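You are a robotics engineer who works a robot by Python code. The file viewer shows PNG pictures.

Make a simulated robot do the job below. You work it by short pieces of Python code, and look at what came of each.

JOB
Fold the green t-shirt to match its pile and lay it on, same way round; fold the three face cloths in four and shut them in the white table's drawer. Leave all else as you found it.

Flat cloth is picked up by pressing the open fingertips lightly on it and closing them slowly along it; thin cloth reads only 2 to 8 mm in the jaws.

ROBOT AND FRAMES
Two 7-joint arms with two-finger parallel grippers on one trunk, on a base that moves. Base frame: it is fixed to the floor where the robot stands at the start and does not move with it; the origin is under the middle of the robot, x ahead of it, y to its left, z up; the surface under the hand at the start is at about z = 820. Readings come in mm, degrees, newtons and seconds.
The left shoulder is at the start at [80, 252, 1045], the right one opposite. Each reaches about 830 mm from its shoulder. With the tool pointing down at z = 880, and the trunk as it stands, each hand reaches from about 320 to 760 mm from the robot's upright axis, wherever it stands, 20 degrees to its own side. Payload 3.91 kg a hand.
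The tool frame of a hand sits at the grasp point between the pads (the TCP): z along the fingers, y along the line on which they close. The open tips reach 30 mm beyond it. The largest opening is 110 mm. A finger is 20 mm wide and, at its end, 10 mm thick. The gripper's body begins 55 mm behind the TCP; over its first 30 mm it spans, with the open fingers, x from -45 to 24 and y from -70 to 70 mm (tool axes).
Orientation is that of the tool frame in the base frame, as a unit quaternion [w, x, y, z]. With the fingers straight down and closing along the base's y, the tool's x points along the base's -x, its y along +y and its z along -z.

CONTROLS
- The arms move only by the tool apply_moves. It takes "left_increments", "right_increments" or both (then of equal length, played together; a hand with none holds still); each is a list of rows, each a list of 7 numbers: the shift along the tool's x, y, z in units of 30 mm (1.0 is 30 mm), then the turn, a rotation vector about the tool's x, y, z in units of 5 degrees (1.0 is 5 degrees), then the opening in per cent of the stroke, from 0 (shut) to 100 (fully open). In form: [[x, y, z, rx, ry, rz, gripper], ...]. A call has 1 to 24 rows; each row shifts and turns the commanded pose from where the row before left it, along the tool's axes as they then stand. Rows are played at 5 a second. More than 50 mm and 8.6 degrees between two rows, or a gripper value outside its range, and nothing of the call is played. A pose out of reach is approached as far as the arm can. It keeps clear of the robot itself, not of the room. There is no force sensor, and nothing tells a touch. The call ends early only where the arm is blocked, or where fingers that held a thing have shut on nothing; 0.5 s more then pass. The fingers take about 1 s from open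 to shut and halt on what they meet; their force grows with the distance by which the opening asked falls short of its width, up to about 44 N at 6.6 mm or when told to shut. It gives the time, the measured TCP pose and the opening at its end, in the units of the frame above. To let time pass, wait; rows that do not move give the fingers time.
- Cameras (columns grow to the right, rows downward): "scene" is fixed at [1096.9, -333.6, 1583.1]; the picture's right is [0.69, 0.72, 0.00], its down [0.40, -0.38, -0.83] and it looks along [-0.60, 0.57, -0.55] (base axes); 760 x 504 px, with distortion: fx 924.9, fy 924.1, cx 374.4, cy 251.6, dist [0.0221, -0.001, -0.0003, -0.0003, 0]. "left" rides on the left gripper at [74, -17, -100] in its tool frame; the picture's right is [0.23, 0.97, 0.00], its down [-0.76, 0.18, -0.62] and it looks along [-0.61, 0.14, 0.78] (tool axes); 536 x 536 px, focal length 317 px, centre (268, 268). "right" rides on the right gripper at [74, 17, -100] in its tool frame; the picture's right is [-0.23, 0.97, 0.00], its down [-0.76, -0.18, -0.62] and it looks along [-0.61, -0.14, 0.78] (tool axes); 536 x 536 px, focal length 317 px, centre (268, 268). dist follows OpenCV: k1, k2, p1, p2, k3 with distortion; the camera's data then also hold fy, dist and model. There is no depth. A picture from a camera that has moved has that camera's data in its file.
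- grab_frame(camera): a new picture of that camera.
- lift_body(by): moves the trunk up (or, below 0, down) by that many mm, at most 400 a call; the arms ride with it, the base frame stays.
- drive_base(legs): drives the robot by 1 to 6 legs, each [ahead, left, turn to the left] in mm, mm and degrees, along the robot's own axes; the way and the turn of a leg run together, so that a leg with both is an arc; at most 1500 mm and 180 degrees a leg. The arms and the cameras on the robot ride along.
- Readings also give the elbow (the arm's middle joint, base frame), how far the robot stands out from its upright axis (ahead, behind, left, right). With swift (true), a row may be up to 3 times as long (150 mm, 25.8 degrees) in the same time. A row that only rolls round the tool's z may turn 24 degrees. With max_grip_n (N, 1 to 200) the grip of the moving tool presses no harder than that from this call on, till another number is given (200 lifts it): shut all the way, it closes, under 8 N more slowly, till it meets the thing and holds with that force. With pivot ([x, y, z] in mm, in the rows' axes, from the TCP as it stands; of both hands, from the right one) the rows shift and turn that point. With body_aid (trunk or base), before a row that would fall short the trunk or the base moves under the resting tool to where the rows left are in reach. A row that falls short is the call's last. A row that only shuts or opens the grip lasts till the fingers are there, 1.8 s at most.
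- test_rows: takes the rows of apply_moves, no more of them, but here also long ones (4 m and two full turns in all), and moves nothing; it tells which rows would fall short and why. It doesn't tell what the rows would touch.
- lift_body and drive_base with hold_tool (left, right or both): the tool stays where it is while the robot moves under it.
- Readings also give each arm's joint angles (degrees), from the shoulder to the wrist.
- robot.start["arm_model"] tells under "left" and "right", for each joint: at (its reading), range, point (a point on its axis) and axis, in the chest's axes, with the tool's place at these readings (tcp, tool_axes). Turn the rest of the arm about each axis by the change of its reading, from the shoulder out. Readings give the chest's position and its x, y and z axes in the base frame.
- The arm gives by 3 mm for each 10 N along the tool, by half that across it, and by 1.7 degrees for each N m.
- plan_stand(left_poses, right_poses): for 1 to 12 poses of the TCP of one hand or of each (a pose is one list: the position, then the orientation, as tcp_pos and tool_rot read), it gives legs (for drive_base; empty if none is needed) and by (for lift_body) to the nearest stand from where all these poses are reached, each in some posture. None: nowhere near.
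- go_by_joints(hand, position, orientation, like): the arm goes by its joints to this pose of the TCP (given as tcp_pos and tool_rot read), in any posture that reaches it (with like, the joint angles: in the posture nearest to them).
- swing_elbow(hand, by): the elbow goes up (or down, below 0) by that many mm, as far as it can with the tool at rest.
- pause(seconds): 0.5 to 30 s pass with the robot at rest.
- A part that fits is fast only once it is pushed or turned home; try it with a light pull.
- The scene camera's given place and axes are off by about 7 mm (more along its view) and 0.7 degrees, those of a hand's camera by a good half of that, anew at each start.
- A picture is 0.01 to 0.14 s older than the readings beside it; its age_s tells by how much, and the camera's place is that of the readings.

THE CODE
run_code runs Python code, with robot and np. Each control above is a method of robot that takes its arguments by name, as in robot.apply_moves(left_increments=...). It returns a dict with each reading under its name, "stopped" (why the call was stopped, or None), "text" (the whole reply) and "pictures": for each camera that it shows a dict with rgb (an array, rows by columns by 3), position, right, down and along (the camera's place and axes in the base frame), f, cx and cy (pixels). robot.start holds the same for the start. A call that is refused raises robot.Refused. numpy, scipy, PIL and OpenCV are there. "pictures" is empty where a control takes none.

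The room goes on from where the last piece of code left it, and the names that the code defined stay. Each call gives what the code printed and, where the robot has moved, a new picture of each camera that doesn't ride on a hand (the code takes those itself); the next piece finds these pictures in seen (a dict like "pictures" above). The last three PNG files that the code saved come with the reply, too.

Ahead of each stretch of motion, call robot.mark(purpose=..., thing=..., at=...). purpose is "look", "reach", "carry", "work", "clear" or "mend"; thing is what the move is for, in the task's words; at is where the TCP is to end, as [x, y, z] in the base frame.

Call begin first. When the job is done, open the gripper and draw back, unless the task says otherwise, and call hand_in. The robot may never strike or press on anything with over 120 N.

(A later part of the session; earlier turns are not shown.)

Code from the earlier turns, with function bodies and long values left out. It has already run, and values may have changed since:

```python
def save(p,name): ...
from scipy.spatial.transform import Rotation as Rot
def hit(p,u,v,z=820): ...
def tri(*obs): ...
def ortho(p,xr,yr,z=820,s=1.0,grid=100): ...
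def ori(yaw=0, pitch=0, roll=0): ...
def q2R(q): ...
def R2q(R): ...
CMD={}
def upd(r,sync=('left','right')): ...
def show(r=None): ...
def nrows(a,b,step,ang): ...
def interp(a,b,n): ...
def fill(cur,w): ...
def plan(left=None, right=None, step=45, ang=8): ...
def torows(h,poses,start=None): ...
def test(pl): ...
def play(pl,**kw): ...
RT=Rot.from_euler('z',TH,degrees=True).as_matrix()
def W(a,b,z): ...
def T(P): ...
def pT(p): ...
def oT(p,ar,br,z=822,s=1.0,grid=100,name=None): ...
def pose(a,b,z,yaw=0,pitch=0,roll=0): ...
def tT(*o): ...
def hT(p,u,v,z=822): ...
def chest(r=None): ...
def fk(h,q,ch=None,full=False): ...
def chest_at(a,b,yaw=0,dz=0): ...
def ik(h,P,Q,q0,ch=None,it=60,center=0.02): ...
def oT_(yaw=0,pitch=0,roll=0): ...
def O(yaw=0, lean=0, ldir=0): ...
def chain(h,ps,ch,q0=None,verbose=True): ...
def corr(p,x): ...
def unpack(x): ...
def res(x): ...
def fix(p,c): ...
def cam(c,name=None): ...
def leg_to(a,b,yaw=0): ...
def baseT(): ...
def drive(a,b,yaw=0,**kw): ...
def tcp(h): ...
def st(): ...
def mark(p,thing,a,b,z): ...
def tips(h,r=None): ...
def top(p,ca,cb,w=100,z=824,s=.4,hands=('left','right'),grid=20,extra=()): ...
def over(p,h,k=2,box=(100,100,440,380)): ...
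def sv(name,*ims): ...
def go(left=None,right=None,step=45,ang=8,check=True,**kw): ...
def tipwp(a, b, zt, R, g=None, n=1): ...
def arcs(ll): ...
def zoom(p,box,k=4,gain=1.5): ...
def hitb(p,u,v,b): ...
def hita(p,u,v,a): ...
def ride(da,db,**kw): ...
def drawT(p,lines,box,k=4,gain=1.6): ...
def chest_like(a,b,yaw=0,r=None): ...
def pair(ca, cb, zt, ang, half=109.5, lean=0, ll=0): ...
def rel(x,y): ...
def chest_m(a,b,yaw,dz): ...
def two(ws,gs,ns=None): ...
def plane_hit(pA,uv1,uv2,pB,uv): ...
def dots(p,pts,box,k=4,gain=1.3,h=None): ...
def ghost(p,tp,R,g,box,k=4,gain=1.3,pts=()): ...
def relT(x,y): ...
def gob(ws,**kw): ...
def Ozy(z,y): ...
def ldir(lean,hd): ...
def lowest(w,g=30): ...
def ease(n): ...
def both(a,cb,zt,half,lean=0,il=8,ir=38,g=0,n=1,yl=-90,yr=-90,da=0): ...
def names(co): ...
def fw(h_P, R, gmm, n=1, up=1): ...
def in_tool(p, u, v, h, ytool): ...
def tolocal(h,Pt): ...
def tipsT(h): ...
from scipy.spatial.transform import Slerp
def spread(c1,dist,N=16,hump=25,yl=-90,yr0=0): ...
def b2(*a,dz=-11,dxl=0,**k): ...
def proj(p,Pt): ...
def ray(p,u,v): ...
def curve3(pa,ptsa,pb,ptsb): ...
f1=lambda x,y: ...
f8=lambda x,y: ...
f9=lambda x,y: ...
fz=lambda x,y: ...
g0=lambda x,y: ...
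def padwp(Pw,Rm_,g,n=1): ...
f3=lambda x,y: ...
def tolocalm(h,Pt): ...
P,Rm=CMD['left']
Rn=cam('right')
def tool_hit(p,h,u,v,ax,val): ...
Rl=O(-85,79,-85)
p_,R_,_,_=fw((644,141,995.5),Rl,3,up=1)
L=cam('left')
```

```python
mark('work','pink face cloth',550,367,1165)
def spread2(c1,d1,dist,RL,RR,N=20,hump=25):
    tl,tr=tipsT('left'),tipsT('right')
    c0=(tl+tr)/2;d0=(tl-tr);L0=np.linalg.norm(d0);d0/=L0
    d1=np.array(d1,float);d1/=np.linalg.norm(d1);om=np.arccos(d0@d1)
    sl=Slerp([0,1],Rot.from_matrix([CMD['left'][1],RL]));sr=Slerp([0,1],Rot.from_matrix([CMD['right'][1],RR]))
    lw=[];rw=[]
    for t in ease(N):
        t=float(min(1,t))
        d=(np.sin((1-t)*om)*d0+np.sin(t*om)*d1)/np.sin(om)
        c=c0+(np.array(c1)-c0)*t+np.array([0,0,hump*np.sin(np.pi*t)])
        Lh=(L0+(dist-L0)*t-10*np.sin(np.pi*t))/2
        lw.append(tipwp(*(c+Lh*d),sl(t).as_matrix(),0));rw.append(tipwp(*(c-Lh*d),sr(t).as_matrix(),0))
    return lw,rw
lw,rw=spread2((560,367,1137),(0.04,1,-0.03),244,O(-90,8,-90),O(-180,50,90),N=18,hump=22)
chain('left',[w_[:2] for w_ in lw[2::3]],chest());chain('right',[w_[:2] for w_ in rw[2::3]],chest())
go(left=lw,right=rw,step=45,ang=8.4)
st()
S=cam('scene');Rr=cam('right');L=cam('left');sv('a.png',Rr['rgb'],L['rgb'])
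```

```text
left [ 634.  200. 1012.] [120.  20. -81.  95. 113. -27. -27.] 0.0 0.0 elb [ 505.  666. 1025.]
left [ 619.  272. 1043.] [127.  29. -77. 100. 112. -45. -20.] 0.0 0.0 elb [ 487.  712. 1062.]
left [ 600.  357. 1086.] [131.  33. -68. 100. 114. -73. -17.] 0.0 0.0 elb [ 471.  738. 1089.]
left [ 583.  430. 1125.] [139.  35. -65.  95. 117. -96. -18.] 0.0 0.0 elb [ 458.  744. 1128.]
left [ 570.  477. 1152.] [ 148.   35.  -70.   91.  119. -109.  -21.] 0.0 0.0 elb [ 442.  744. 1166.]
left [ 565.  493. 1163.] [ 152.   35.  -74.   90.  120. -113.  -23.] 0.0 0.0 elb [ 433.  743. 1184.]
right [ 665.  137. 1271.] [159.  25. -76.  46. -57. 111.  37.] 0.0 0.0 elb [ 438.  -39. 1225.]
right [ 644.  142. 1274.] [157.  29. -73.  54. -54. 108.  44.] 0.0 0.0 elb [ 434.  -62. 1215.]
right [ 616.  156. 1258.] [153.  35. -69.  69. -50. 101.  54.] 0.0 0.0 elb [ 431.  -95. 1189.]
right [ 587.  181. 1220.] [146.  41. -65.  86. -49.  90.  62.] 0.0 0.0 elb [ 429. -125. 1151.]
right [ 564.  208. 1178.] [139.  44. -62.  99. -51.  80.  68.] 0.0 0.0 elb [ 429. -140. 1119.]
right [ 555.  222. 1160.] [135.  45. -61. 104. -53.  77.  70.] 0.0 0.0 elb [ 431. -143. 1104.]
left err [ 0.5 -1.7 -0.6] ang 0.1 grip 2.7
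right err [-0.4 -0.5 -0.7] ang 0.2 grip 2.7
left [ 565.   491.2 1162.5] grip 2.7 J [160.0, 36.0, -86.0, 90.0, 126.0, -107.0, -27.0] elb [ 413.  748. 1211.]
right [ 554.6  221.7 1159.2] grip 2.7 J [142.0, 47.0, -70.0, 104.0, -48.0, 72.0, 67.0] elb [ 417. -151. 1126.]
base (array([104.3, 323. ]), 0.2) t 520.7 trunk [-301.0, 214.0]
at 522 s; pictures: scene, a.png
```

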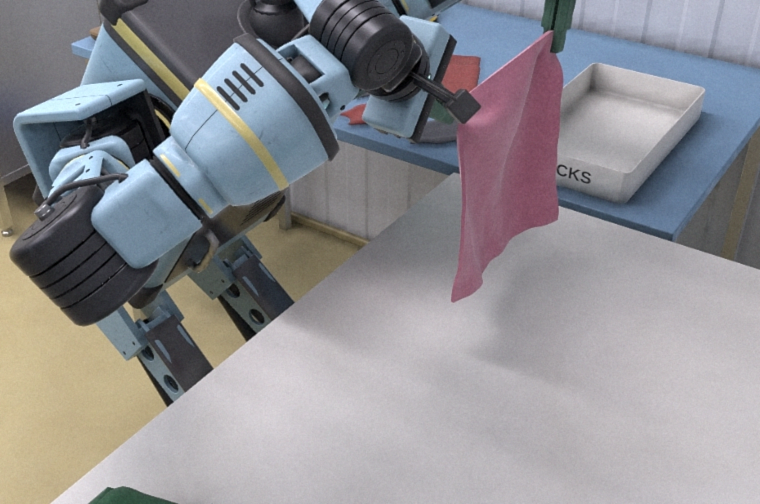

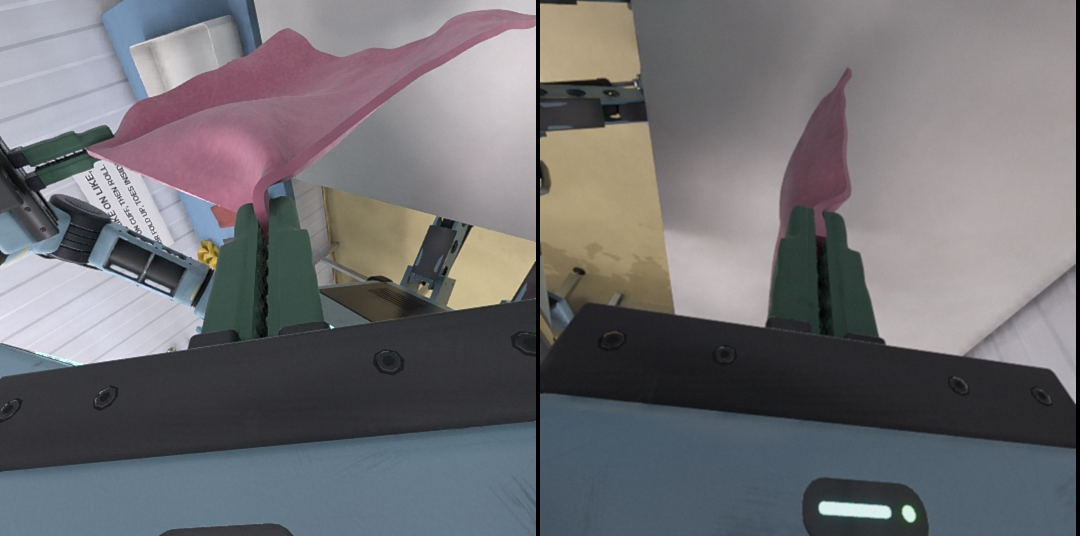

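```python
print('BL',tT((S,558,220),(L,308,68)),tT((S,558,220),(Rr,290,29)),'BR',tT((S,452,302),(Rr,535,22)))
def b3(a,cb,zt,half,lean=0,g=0,n=1,dz=-8,dxl=10,lr=50):
    l_,r_=both(a,cb,zt,half,lean,g=g,n=n)
    return ((l_[0]+W(dxl,0,dz),)+tuple(l_[1:]),tipwp(a,cb-half,zt,O(-180,lr,90),g,n))
CB=367;HF=122
gob([b3(530,CB,1118,HF,n=2),b3(520,CB,1102,HF,n=2),b3(560,CB,1074,HF,n=3),b3(623,CB,1030,HF),b3(757,CB,907,HF)],step=30)
st()
S=cam('scene');Rr=cam('right');L=cam('left');sv('a.png',Rr['rgb'],L['rgb']);sv('b.png',np.array(top(S,640,375,190,823,0.5)),np.array(top(Rr,640,375,190,823,0.5)))
```

```text
BL (array([597.2, 498.7, 883.4]), array([4.1, 4.1])) (array([606.5, 478.9, 894.3]), array([3.2, 3.2])) BR (array([580.3, 231.2, 899.8]), array([0.8, 0.8]))
left err [-0.1 -1.2 -0.1] ang 0.1 grip 2.7
right err [-0.9  0.1 -1.2] ang 0.4 grip 2.7
left [766.6 492.  928.6] grip 2.7 J [134.0, 21.0, -97.0, 57.0, 106.0, -89.0, -55.0] elb [ 499.  670. 1095.]
right [756.1 222.3 925.1] grip 2.7 J [118.0, 30.0, -78.0, 65.0, -56.0, 70.0, 28.0] elb [ 487.  -69. 1017.]
base (array([104.4, 323. ]), 0.2) t 526.5 trunk [-301.0, 214.0]
at 527 s; pictures: scene, a.png, b.png
```

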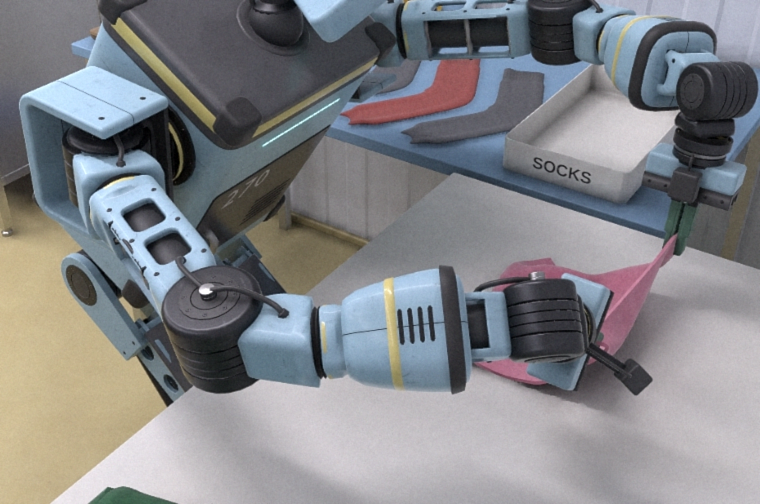

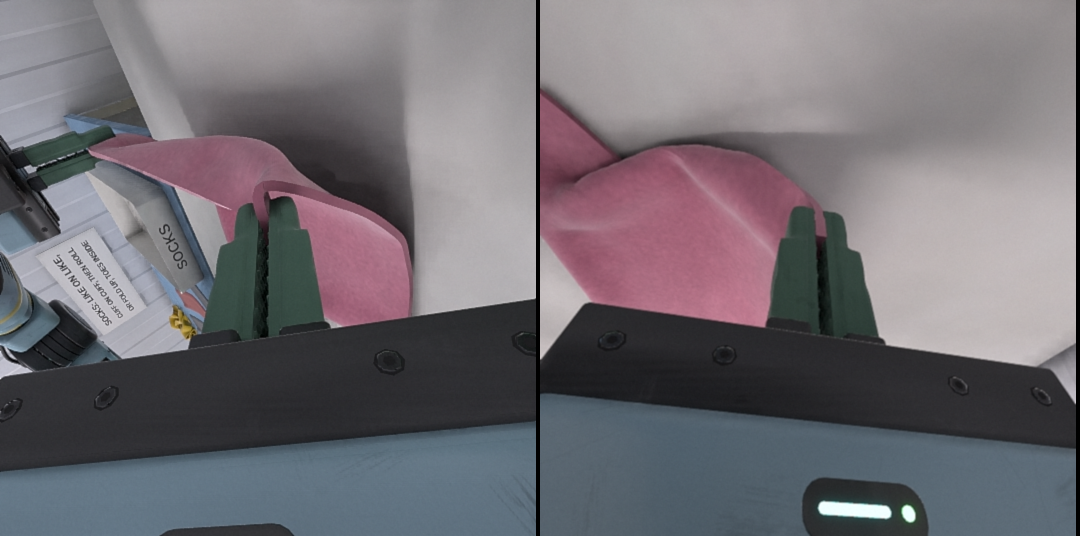

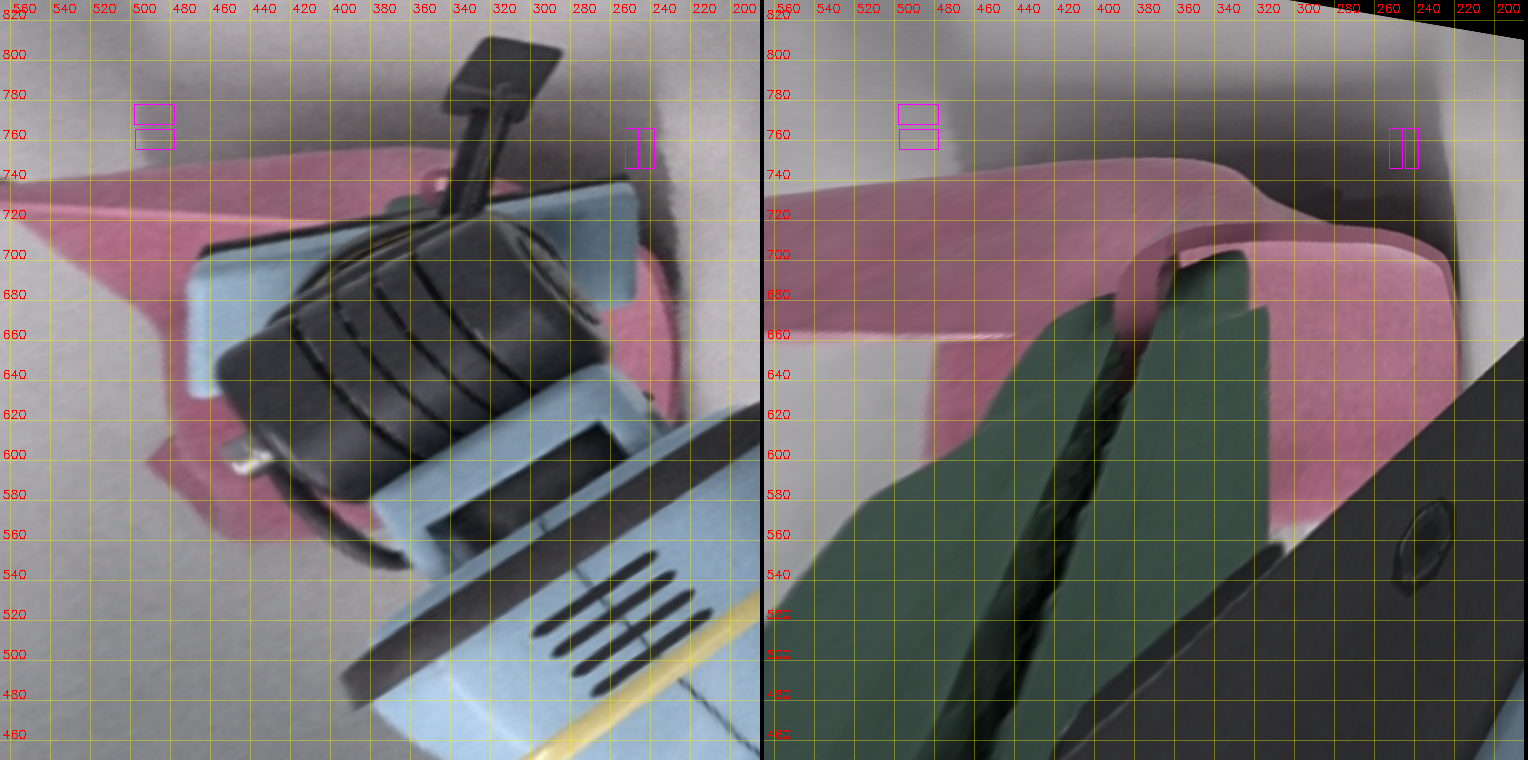

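```python
mark('mend','pink face cloth',520,367,1115)
gob([b3(690,CB,995,HF,dz=-3),b3(600,CB,1070,HF,dz=2),b3(540,CB,1092,HF,n=3,dz=5),b3(522,CB,1090,HF+1,n=3,dz=5)],step=28)
st()
S=cam('scene');S=cam('scene');Rr=cam('right');L=cam('left');sv('a.png',Rr['rgb'],L['rgb'])
```

```text
left err [ 0.6 -2.2 -0.1] ang 0.3 grip 2.7
right err [-1.1  0.7 -0.7] ang 0.1 grip 2.7
left [ 532.1  491.9 1124.6] grip 2.7 J [158.0, 41.0, -86.0, 103.0, 126.0, -102.0, -21.0] elb [ 404.  774. 1195.]
right [ 521.1  222.  1108.6] grip 2.7 J [139.0, 53.0, -72.0, 117.0, -50.0, 65.0, 69.0] elb [ 397. -177. 1106.]
base (array([104.3, 323. ]), 0.2) t 530.3 trunk [-301.0, 214.0]
at 532 s; pictures: scene, a.png
```

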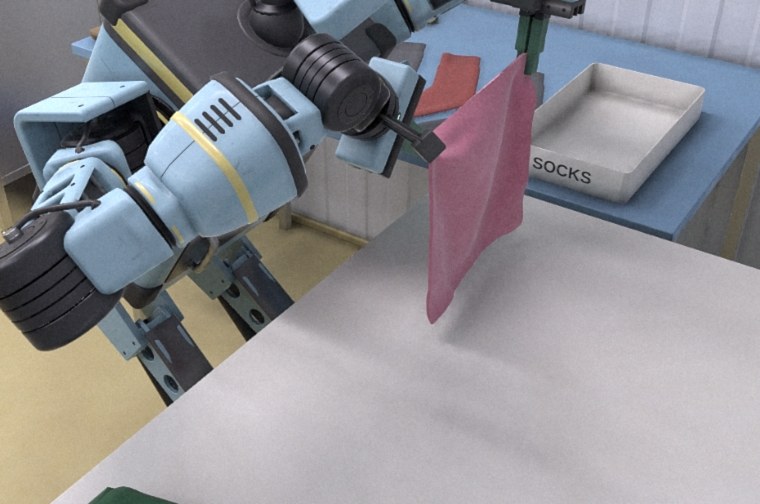

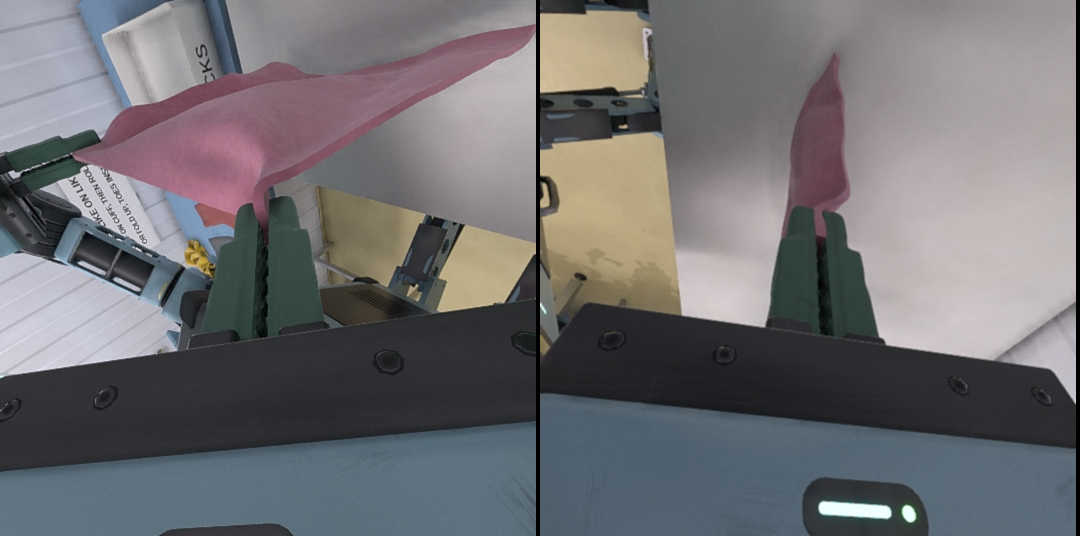

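```python
S=cam('scene');Rr=cam('right');L=cam('left')
sv('a.png',np.array(zoom(S,(400,40,560,340),3,1.3)),Rr['rgb'],np.array(zoom(L,(220,20,360,240),3,1.5)))
```

```text
at 532 s; pictures: a.png
```

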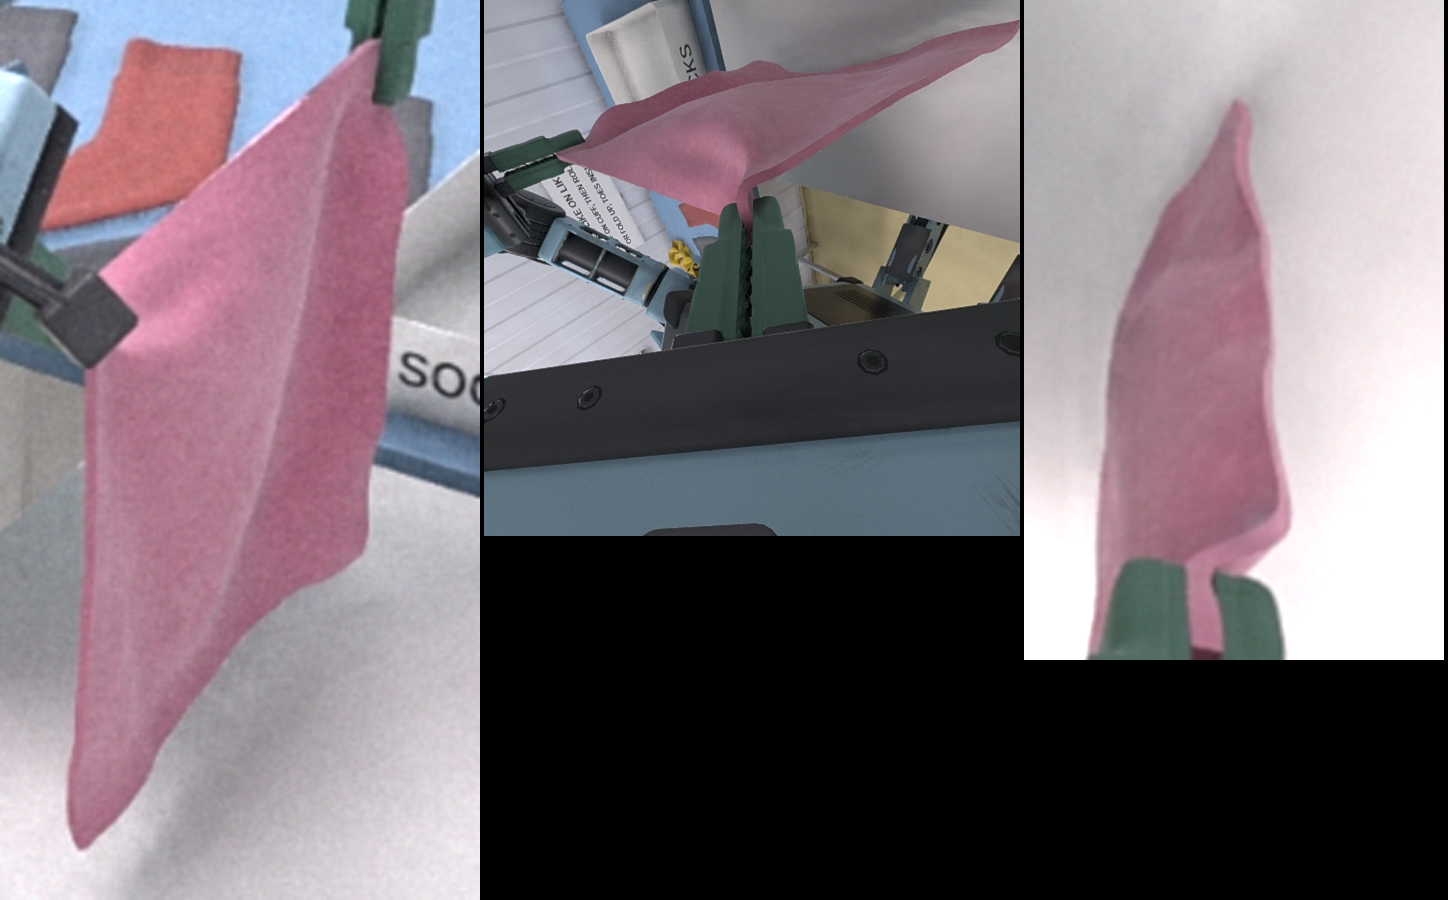

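```python
BL=tT((S,521,224),(L,291.5,53.5));BR=tT((S,428,323),(Rr,535,22));print(BL,BR)
def b3(a,cb,zt,half,lean=0,g=0,n=1,dz=5,dxl=10,lr=50,il=-6):
    l_,r_=both(a,cb,zt,half,lean,il=il,g=g,n=n)
    return ((l_[0]+W(dxl,0,dz),)+tuple(l_[1:]),tipwp(a,cb-half,zt,O(-180,lr,90),g,n))
print(np.round(RT.T@b3(500,CB,1000,HF)[0][1],2))
zc=1090-(min(BL[0][2],BR[0][2])-822);print('contact at',zc)
HF=123
gob([b3(508,CB,zc+8,HF,n=4,il=-2)],step=28)
S=cam('scene');S=cam('scene');L=cam('left');sv('a.png',np.array(zoom(S,(380,40,560,360),3,1.3)),np.array(zoom(L,(220,20,360,240),3,1.5)))
st()
```

```text
(array([541.3, 508.2, 851.6]), array([1.3, 1.3])) (array([548.2, 229.9, 854. ]), array([1.6, 1.6]))
[[ 0.    1.    0.  ]
 [ 0.99 -0.    0.1 ]
 [ 0.1   0.   -0.99]]
contact at 1060.4
left err [ 0.9 -2.   0. ] ang 0.4 grip 2.7
right err [-1.3  0.  -0.7] ang 0.2 grip 2.7
left [ 518.4  486.8 1103.4] grip 2.7 J [159.0, 37.0, -88.0, 106.0, 124.0, -106.0, -16.0] elb [ 412.  756. 1204.]
right [ 506.7  221.3 1087. ] grip 2.7 J [137.0, 56.0, -73.0, 122.0, -51.0, 62.0, 70.0] elb [ 389. -186. 1096.]
base (array([104.3, 323. ]), 0.2) t 533.8 trunk [-301.0, 214.0]
at 535 s; pictures: scene, a.png
```

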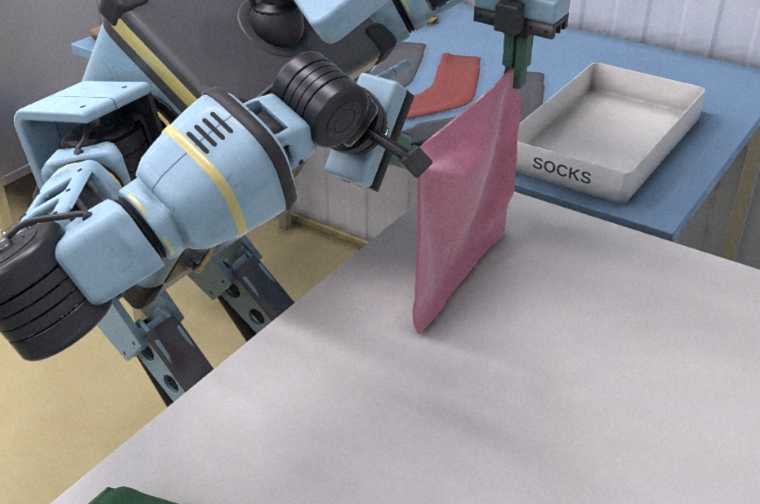

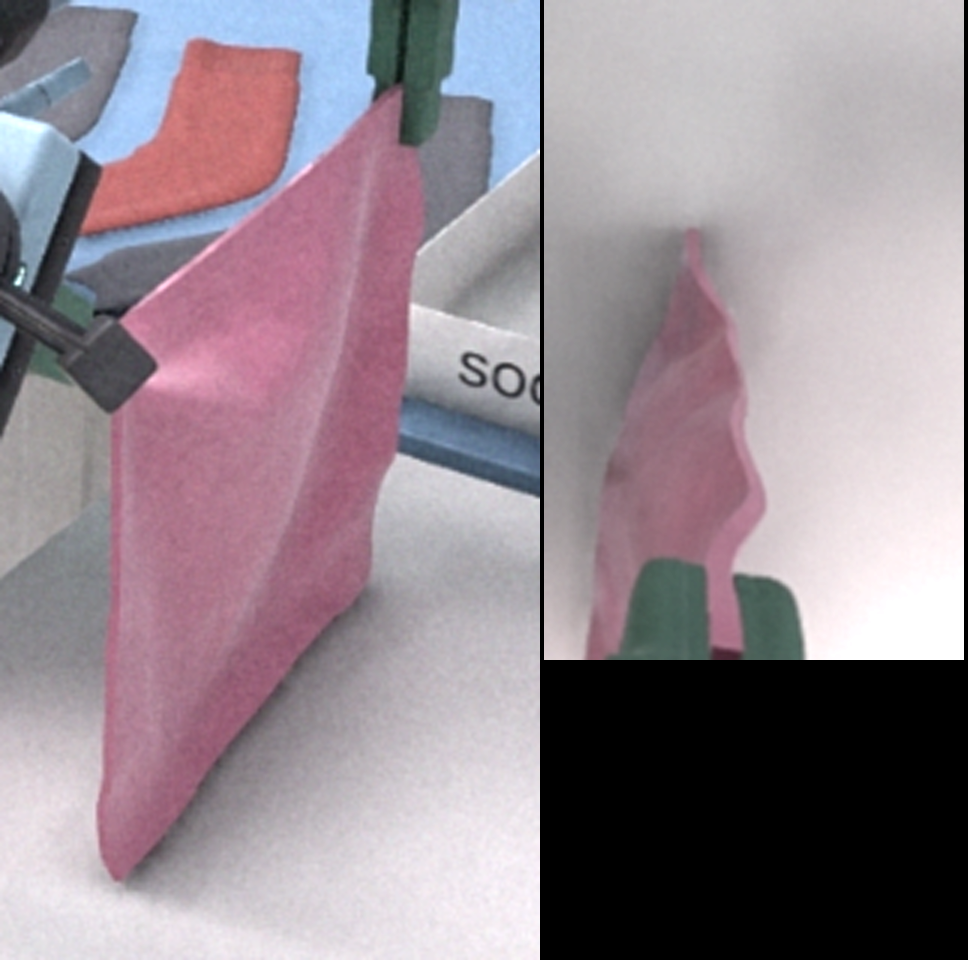

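```python
mark('work','pink face cloth',775,367,930)
gob([b3(548,CB,1058,HF,n=3,il=-4),b3(618,CB,1040,HF,n=3,il=-6),b3(690,CB,996,HF,il=-6),b3(768,CB,907,HF,il=-6)],step=28)
st()
S=cam('scene');Rr=cam('right');L=cam('left');sv('a.png',Rr['rgb'],L['rgb']);sv('b.png',np.array(top(S,640,375,190,823,0.5)),np.array(top(L,640,375,190,823,0.5)))
```

```text
left err [-0.2 -1.6 -0.3] ang 0.3 grip 2.7
right err [-1.5 -0.1 -0.9] ang 0.3 grip 2.7
left [777.4 485.3 941.5] grip 2.7 J [137.0, 11.0, -102.0, 47.0, 101.0, -96.0, -56.0] elb [ 508.  614. 1110.]
right [766.5 221.3 925.4] grip 2.7 J [119.0, 29.0, -79.0, 61.0, -55.0, 70.0, 26.0] elb [ 491.  -60. 1020.]
base (array([104.3, 323. ]), 0.2) t 538.7 trunk [-301.0, 214.0]
at 539 s; pictures: scene, a.png, b.png
```

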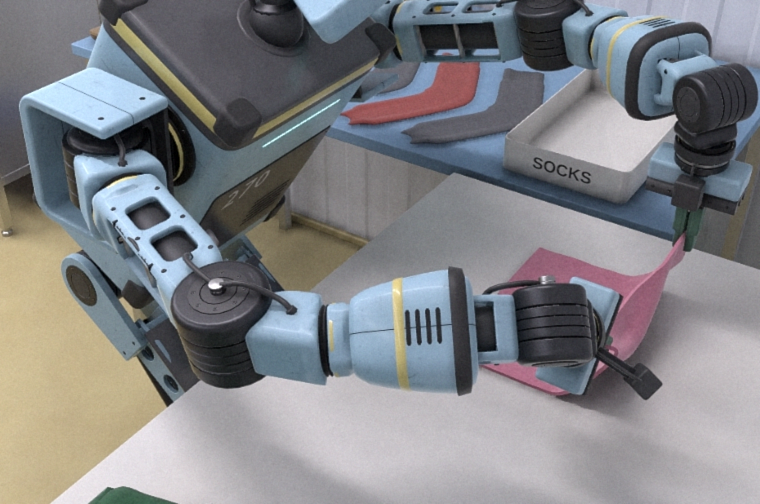

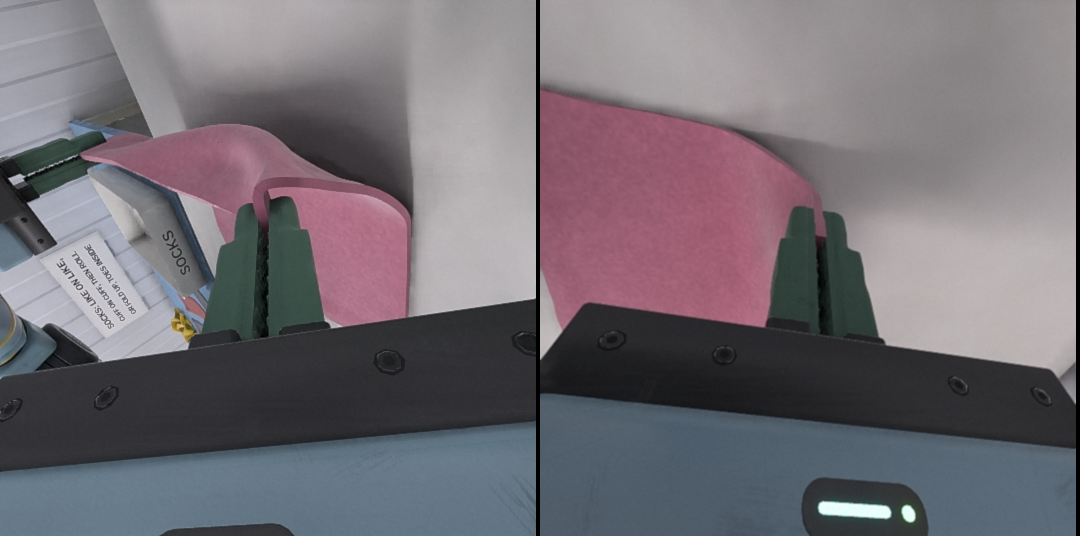

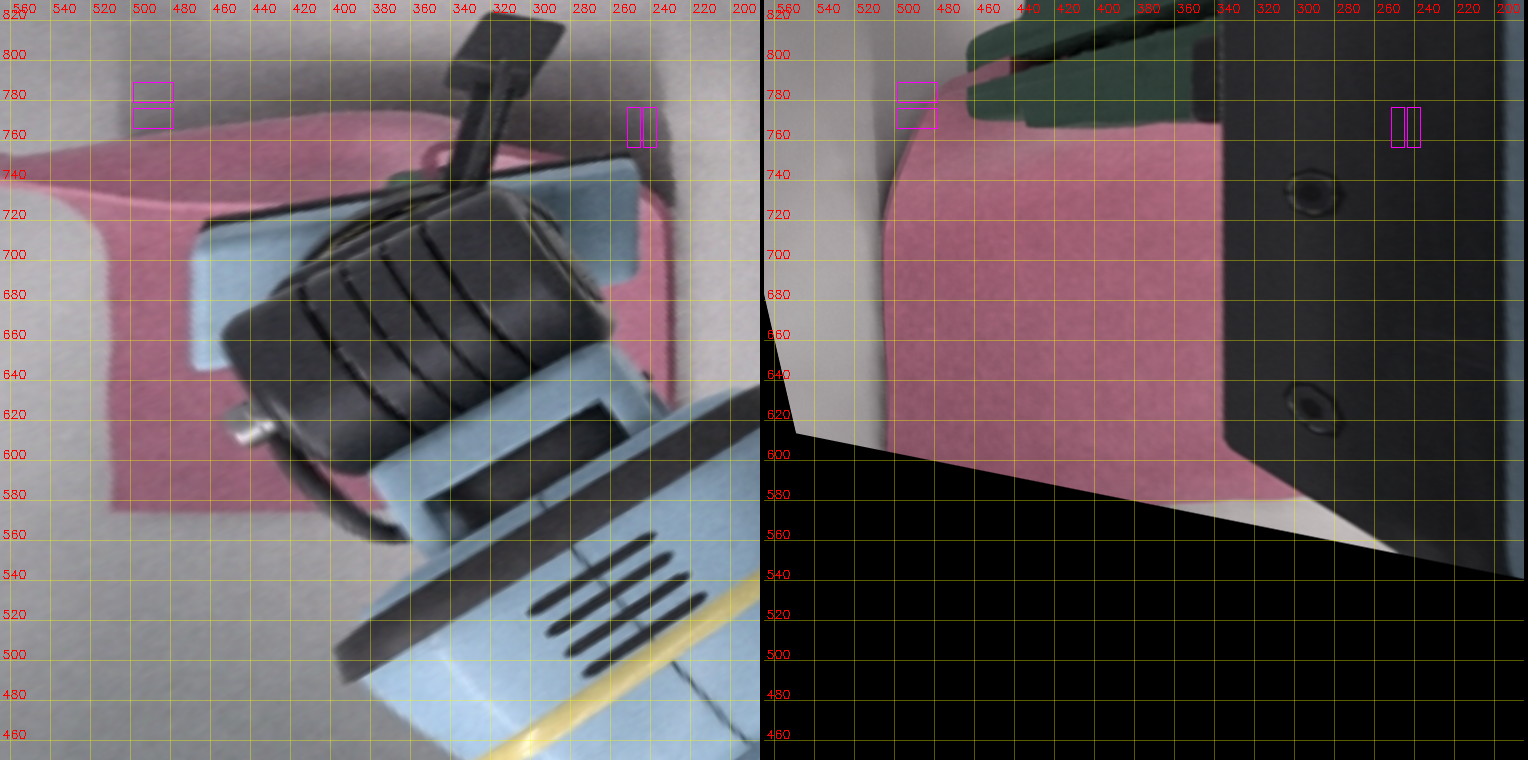

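```python
CB=369
gob([b3(750,CB,935,HF,4,il=-6,dz=2),b3(708,CB+1,946,HF,11,il=-5,dz=0,dxl=8),b3(658,CB+2,927,HF,19,il=-4,dz=-2,dxl=6),b3(616,CB+3,885,HF,25,il=-3,dz=-2,dxl=5,n=2)],step=30)
st()
S=cam('scene');Rr=cam('right');L=cam('left');sv('a.png',Rr['rgb'],L['rgb']);sv('b.png',np.array(top(L,640,470,100,823,0.3)),np.array(top(Rr,640,270,100,823,0.3)))
```

```text
left err [-0.6 -1.9 -0.1] ang 0.3 grip 2.7
right err [-1.7 -0.1 -0.4] ang 0.4 grip 2.7
left [607.3 491.7 910.1] grip 2.7 J [144.0, 41.0, -105.0, 123.0, 77.0, -80.0, -6.0] elb [ 438.  773. 1127.]
right [614.3 226.3 903.9] grip 2.7 J [117.0, 50.0, -83.0, 107.0, -62.0, 52.0, 46.0] elb [ 423. -161. 1014.]
base (array([104.3, 323. ]), 0.2) t 541.2 trunk [-301.0, 214.0]
at 541 s; pictures: scene, a.png, b.png
```

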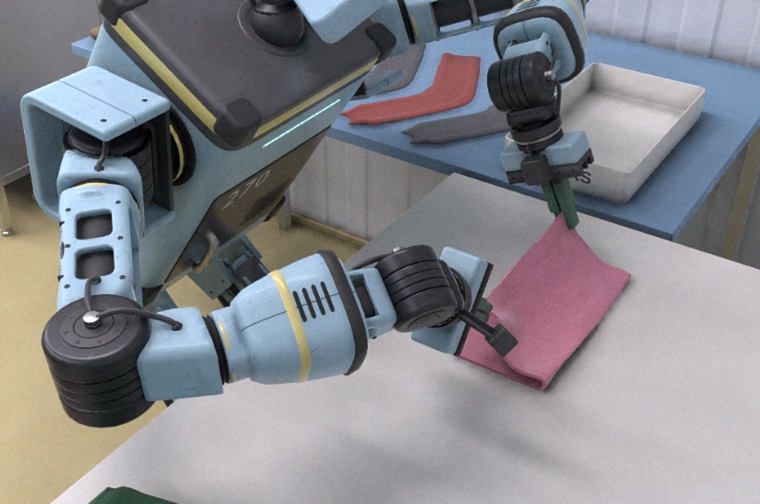

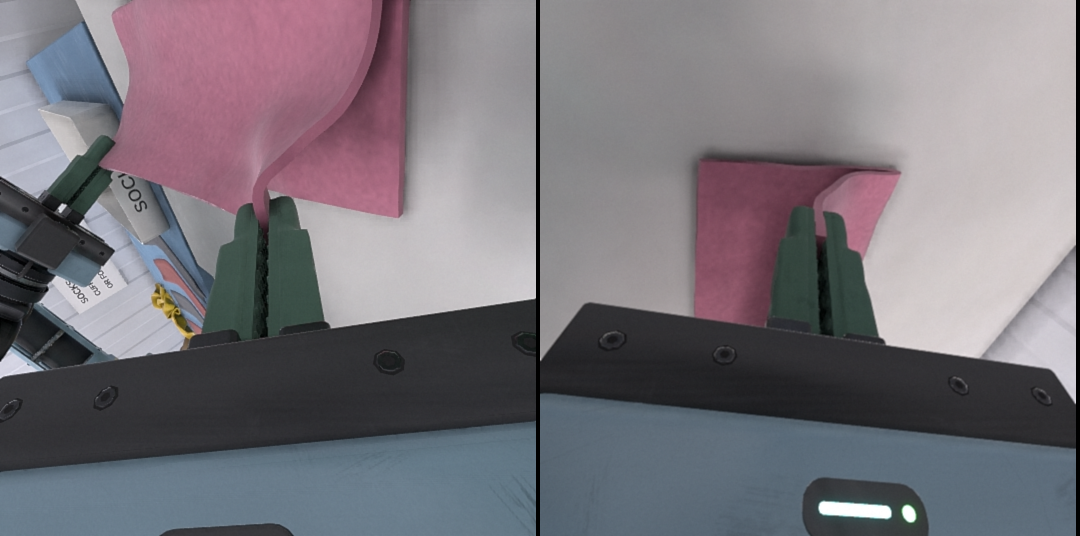

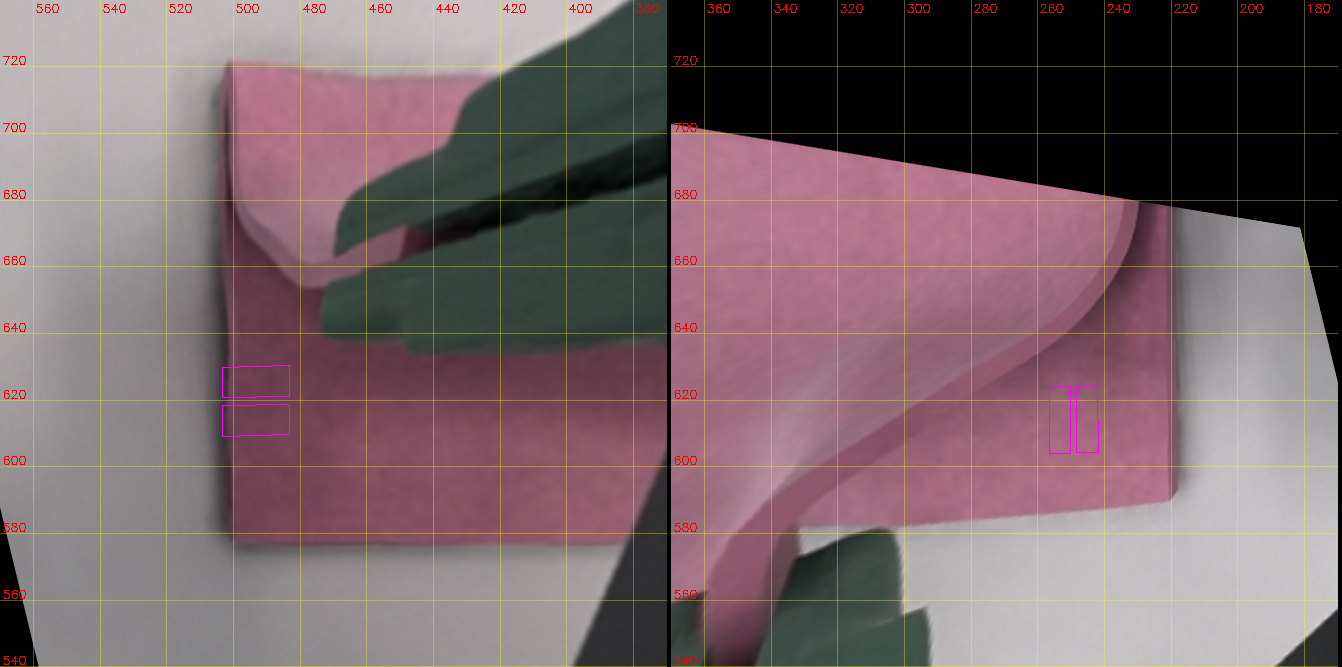

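```python
print(hT(S,545,390,826),hT(S,631,273,826))
CB=369.5;HF=124.5
gob([b3(600,CB,844,HF,28,n=3,dz=0,dxl=3,il=-2,lr=48)],step=30)
mark('clear','pink face cloth',620,375,930)
lf=lambda a,b,z,lean,g,n:b3(a,b-HF,z,HF,lean,g=g,n=n,dz=0,dxl=0,il=0)[0]
go(left=[lf(602,494,846,27,14,3),lf(594,497,864,22,20,2)],right=[tipwp(600,243,847,O(-180,47,90),14,3),tipwp(600,222,860,O(-180,45,90),20,2)],step=30)
go(left=[tipwp(605,480,925,O(-75,8,-10),35),tipwp(640,400,930,O(-20,4,-90),55)],right=[tipwp(600,185,925,O(-165,35,85),30),tipwp(590,95,1000,O(-120,22,60),32)],step=40)
st()
S=cam('scene');Rr=cam('right');L=cam('left');sv('a.png',Rr['rgb'],L['rgb']);sv('b.png',np.array(top(L,650,365,170,826,0.45)),np.array(top(S,650,365,170,826,0.45)))
```

```text
[713.3 229.2 826. ] [711.6 516.2 826. ]
left err [-0.1 -2.  -0.4] ang 0.1 grip 2.7
right err [-1.1  0.2 -0.5] ang 0.1 grip 2.7
left err [-0.3 -1.7 -0.1] ang 0.2 grip 21.9
right err [-2.  -0.1  0.2] ang 0.0 grip 22.2
left err [-0.  -1.4 -0.7] ang 0.2 grip 60.9
right err [-1.3 -0.2  0.3] ang 0.3 grip 33.3
left [639.7 400.7 959.2] grip 60.9 J [145.0, 23.0, -101.0, 90.0, 111.0, -84.0, 44.0] elb [ 481.  678. 1150.]
right [ 583.1   85.3 1028.1] grip 33.3 J [137.0, 60.0, -76.0, 113.0, -72.0, 88.0, -3.0] elb [ 370. -201. 1090.]
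base (array([104.3, 323. ]), 0.2) t 546.3 trunk [-301.0, 214.0]
at 546 s; pictures: scene, a.png, b.png
```

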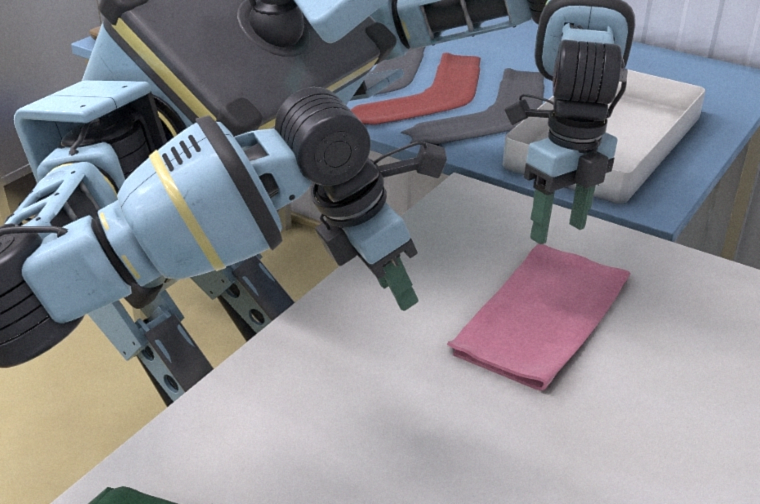

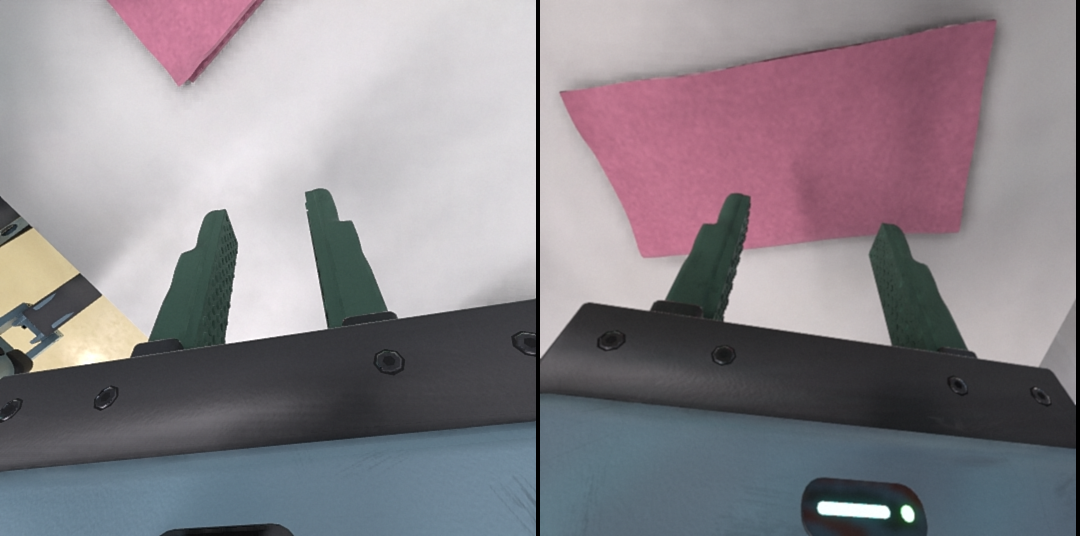

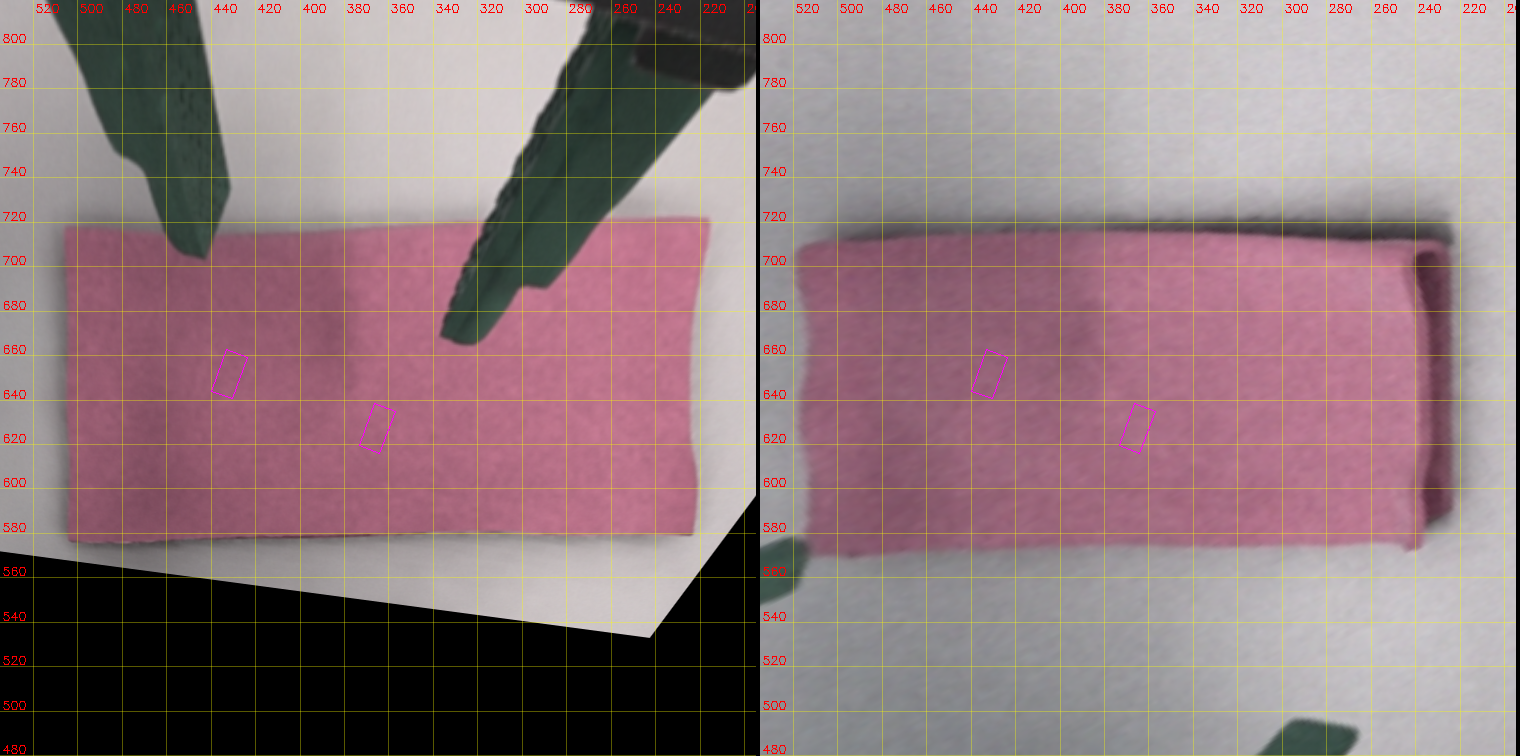

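```python
for stand in ((-310,-500),(-290,-480),(-330,-520)):
    ch_=chest_at(*stand);print('--',stand)
    chain('left',[tipwp(240,-460,1000,O(0,5,-90))[:2],tipwp(270,-675,935,O(0,24,-90))[:2],tipwp(270,-712,905,O(0,32,-90))[:2],tipwp(270,-700,822,O(0,38,-90))[:2],tipwp(270,-500,735,O(0,45,-90))[:2]],ch_)
    chain('right',[(W(200,-800,1000),O(-90,20,30)),(W(90,-600,880),O(-90,25,30)),(W(60,-470,780),O(-90,35,0)),(W(82,-470,744),O(-90,40,0)),(W(316,-470,744),O(-90,40,0))],ch_)
mark('reach','pink face cloth',648,363,854)
Rq=O(0.8)
go(left=[tipwp(648,365,852,Rq,55),tipwp(648,365,824.8,Rq,55,3)],step=30)
st()
L=cam('left');sv('a.png',L['rgb'])
```

```text
-- (-310, -500)
left [ 240. -457. 1030.] [143.  16. -90.  78. 110. -95.  64.] 0.0 0.0 elb [  80. -184. 1158.]
left [ 270. -663.  962.] [129. -11. -80.  49. 100. -80.  60.] 0.0 0.0 elb [  92. -339. 1081.]
left [ 270. -696.  930.] [123. -12. -77.  49.  97. -71.  59.] 0.0 0.0 elb [  92. -347. 1048.]
left [ 270. -682.  846.] [111.  -6. -77.  57.  92. -62.  56.] 0.0 0.0 elb [  94. -311.  979.]
left [ 270. -479.  756.] [ 93.  26. -69.  80.  95. -59.  40.] 0.0 0.0 elb [  48. -130.  897.]
right [ 200. -800. 1000.] [131.  64. -76. 113. -85.  90. -40.] 0.0 0.0 elb [  -60. -1041.  1076.]
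right [  90. -600.  880.] [ 122.   41.  -87.  141. -113.   84.   11.] 0.0 0.0 elb [  44. -947. 1038.]
right [  60. -470.  780.] [ 124.   -1. -112.  124. -129.   95.   41.] 0.0 0.0 elb [ 105. -718. 1036.]
right [  82. -470.  744.] [ 123.   -3. -119.  120. -137.   92.   44.] 0.0 0.0 elb [ 103. -707. 1026.]
right [ 316. -470.  744.] [ 119.    2. -113.   79. -134.   65.    7.] 0.0 0.0 elb [ 105. -739. 1011.]
-- (-290, -480)
left [ 240. -457. 1030.] [144.  15. -89.  81. 111. -95.  68.] 0.0 0.0 elb [ 101. -172. 1160.]
left [ 270. -663.  962.] [129. -12. -80.  51.  99. -79.  64.] 0.0 0.0 elb [ 110. -327. 1081.]
left [ 270. -696.  930.] [123. -13. -78.  51.  96. -70.  62.] 0.0 0.0 elb [ 109. -336. 1048.]
left [ 270. -682.  846.] [111.  -7. -79.  60.  90. -61.  61.] 0.0 0.0 elb [ 113. -299.  980.]
left [ 270. -479.  756.] [ 93.  26. -72.  84.  93. -56.  45.] 0.0 0.0 elb [  68. -111.  897.]
right [ 200. -800. 1000.] [131.  69. -74. 116. -84.  90. -41.] 0.0 0.0 elb [  -64. -1034.  1072.]
right [  90. -600.  880.] [ 121.   43.  -86.  142. -110.   84.    9.] 14.2 1.6 elb [  54. -941. 1038.]
right [  60. -470.  780.] [ 124.   -0. -113.  130. -130.   97.   45.] 0.0 0.0 elb [ 125. -704. 1037.]
right [  82. -470.  744.] [ 123.   -3. -121.  125. -138.   94.   48.] 0.0 0.0 elb [ 124. -692. 1028.]
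right [ 316. -470.  744.] [ 121.    6. -114.   87. -135.   66.   11.] 0.0 0.0 elb [ 125. -742. 1018.]
-- (-330, -520)
left [ 240. -457. 1030.] [143.  17. -90.  75. 110. -96.  59.] 0.0 0.0 elb [  60. -199. 1155.]
left [ 270. -663.  962.] [129. -10. -80.  46. 101. -81.  56.] 0.0 0.0 elb [  74. -354. 1081.]
left [ 270. -696.  930.] [123. -11. -77.  46.  98. -73.  54.] 0.0 0.0 elb [  74. -361. 1048.]
left [ 270. -682.  846.] [111.  -5. -76.  54.  93. -64.  52.] 0.0 0.0 elb [  76. -325.  980.]
left [ 270. -479.  756.] [ 93.  25. -67.  75.  97. -62.  35.] 0.0 0.0 elb [  29. -152.  898.]
right [ 200. -800. 1000.] [132.  60. -77. 110. -86.  89. -39.] 0.0 0.0 elb [  -57. -1045.  1080.]
right [  90. -600.  880.] [ 123.   37.  -88.  135. -112.   83.   10.] 0.0 0.0 elb [  37. -948. 1043.]
right [  60. -470.  780.] [ 124.   -3. -111.  119. -129.   92.   37.] 0.0 0.0 elb [  84. -730. 1036.]
right [  82. -470.  744.] [ 122.   -5. -118.  114. -136.   90.   39.] 0.0 0.0 elb [  82. -720. 1023.]
right [ 316. -470.  744.] [ 118.   -2. -111.   70. -132.   63.    2.] 0.0 0.0 elb [  82. -734. 1003.]
left err [-0.1 -1.7  1.6] ang 0.2 grip 60.9
left [647.5 363.4 856.4] grip 60.9 J [138.0, 14.0, -109.0, 85.0, 105.0, -76.0, 68.0] elb [ 505.  630. 1111.]
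right [ 582.7   85.6 1028. ] grip 33.3 J [137.0, 60.0, -76.0, 113.0, -72.0, 88.0, -2.0] elb [ 370. -200. 1090.]
base (array([104.3, 323. ]), 0.2) t 548.0 trunk [-301.0, 214.0]
at 548 s; pictures: scene, a.png
```

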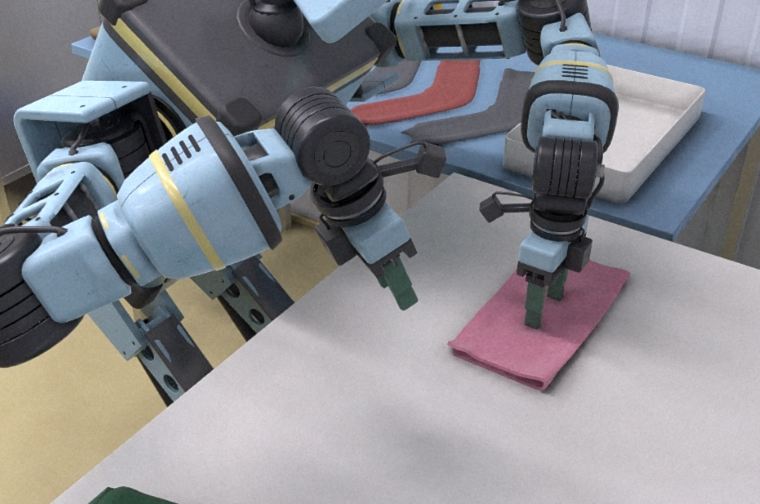

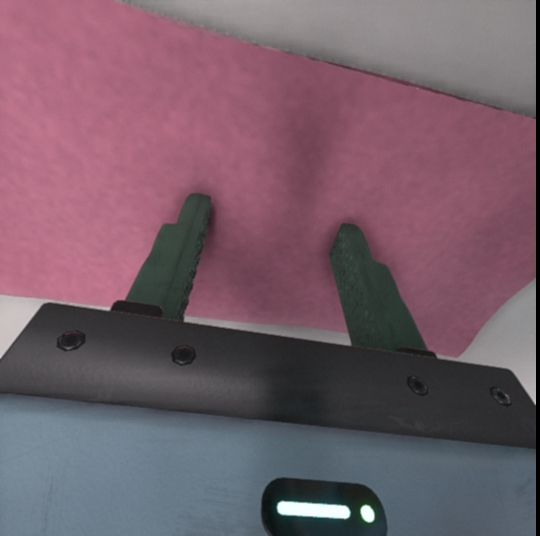

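```python
mark('work','pink face cloth',648,365,950)
go(left=[tipwp(648,365,824.8,Rq,0,10)],step=30)
st()
L=cam('left');sv('a.png',L['rgb'])
```

```text
left err [ 0.2 -1.6  1.8] ang 0.3 grip 6.6
left [647.8 363.4 856.6] grip 6.6 J [138.0, 14.0, -108.0, 85.0, 105.0, -77.0, 68.0] elb [ 505.  630. 1110.]
right [ 582.7   85.6 1028. ] grip 33.3 J [137.0, 60.0, -76.0, 113.0, -72.0, 88.0, -2.0] elb [ 370. -200. 1090.]
base (array([104.3, 323. ]), 0.2) t 552.2 trunk [-301.0, 214.0]
at 552 s; pictures: scene, a.png
```

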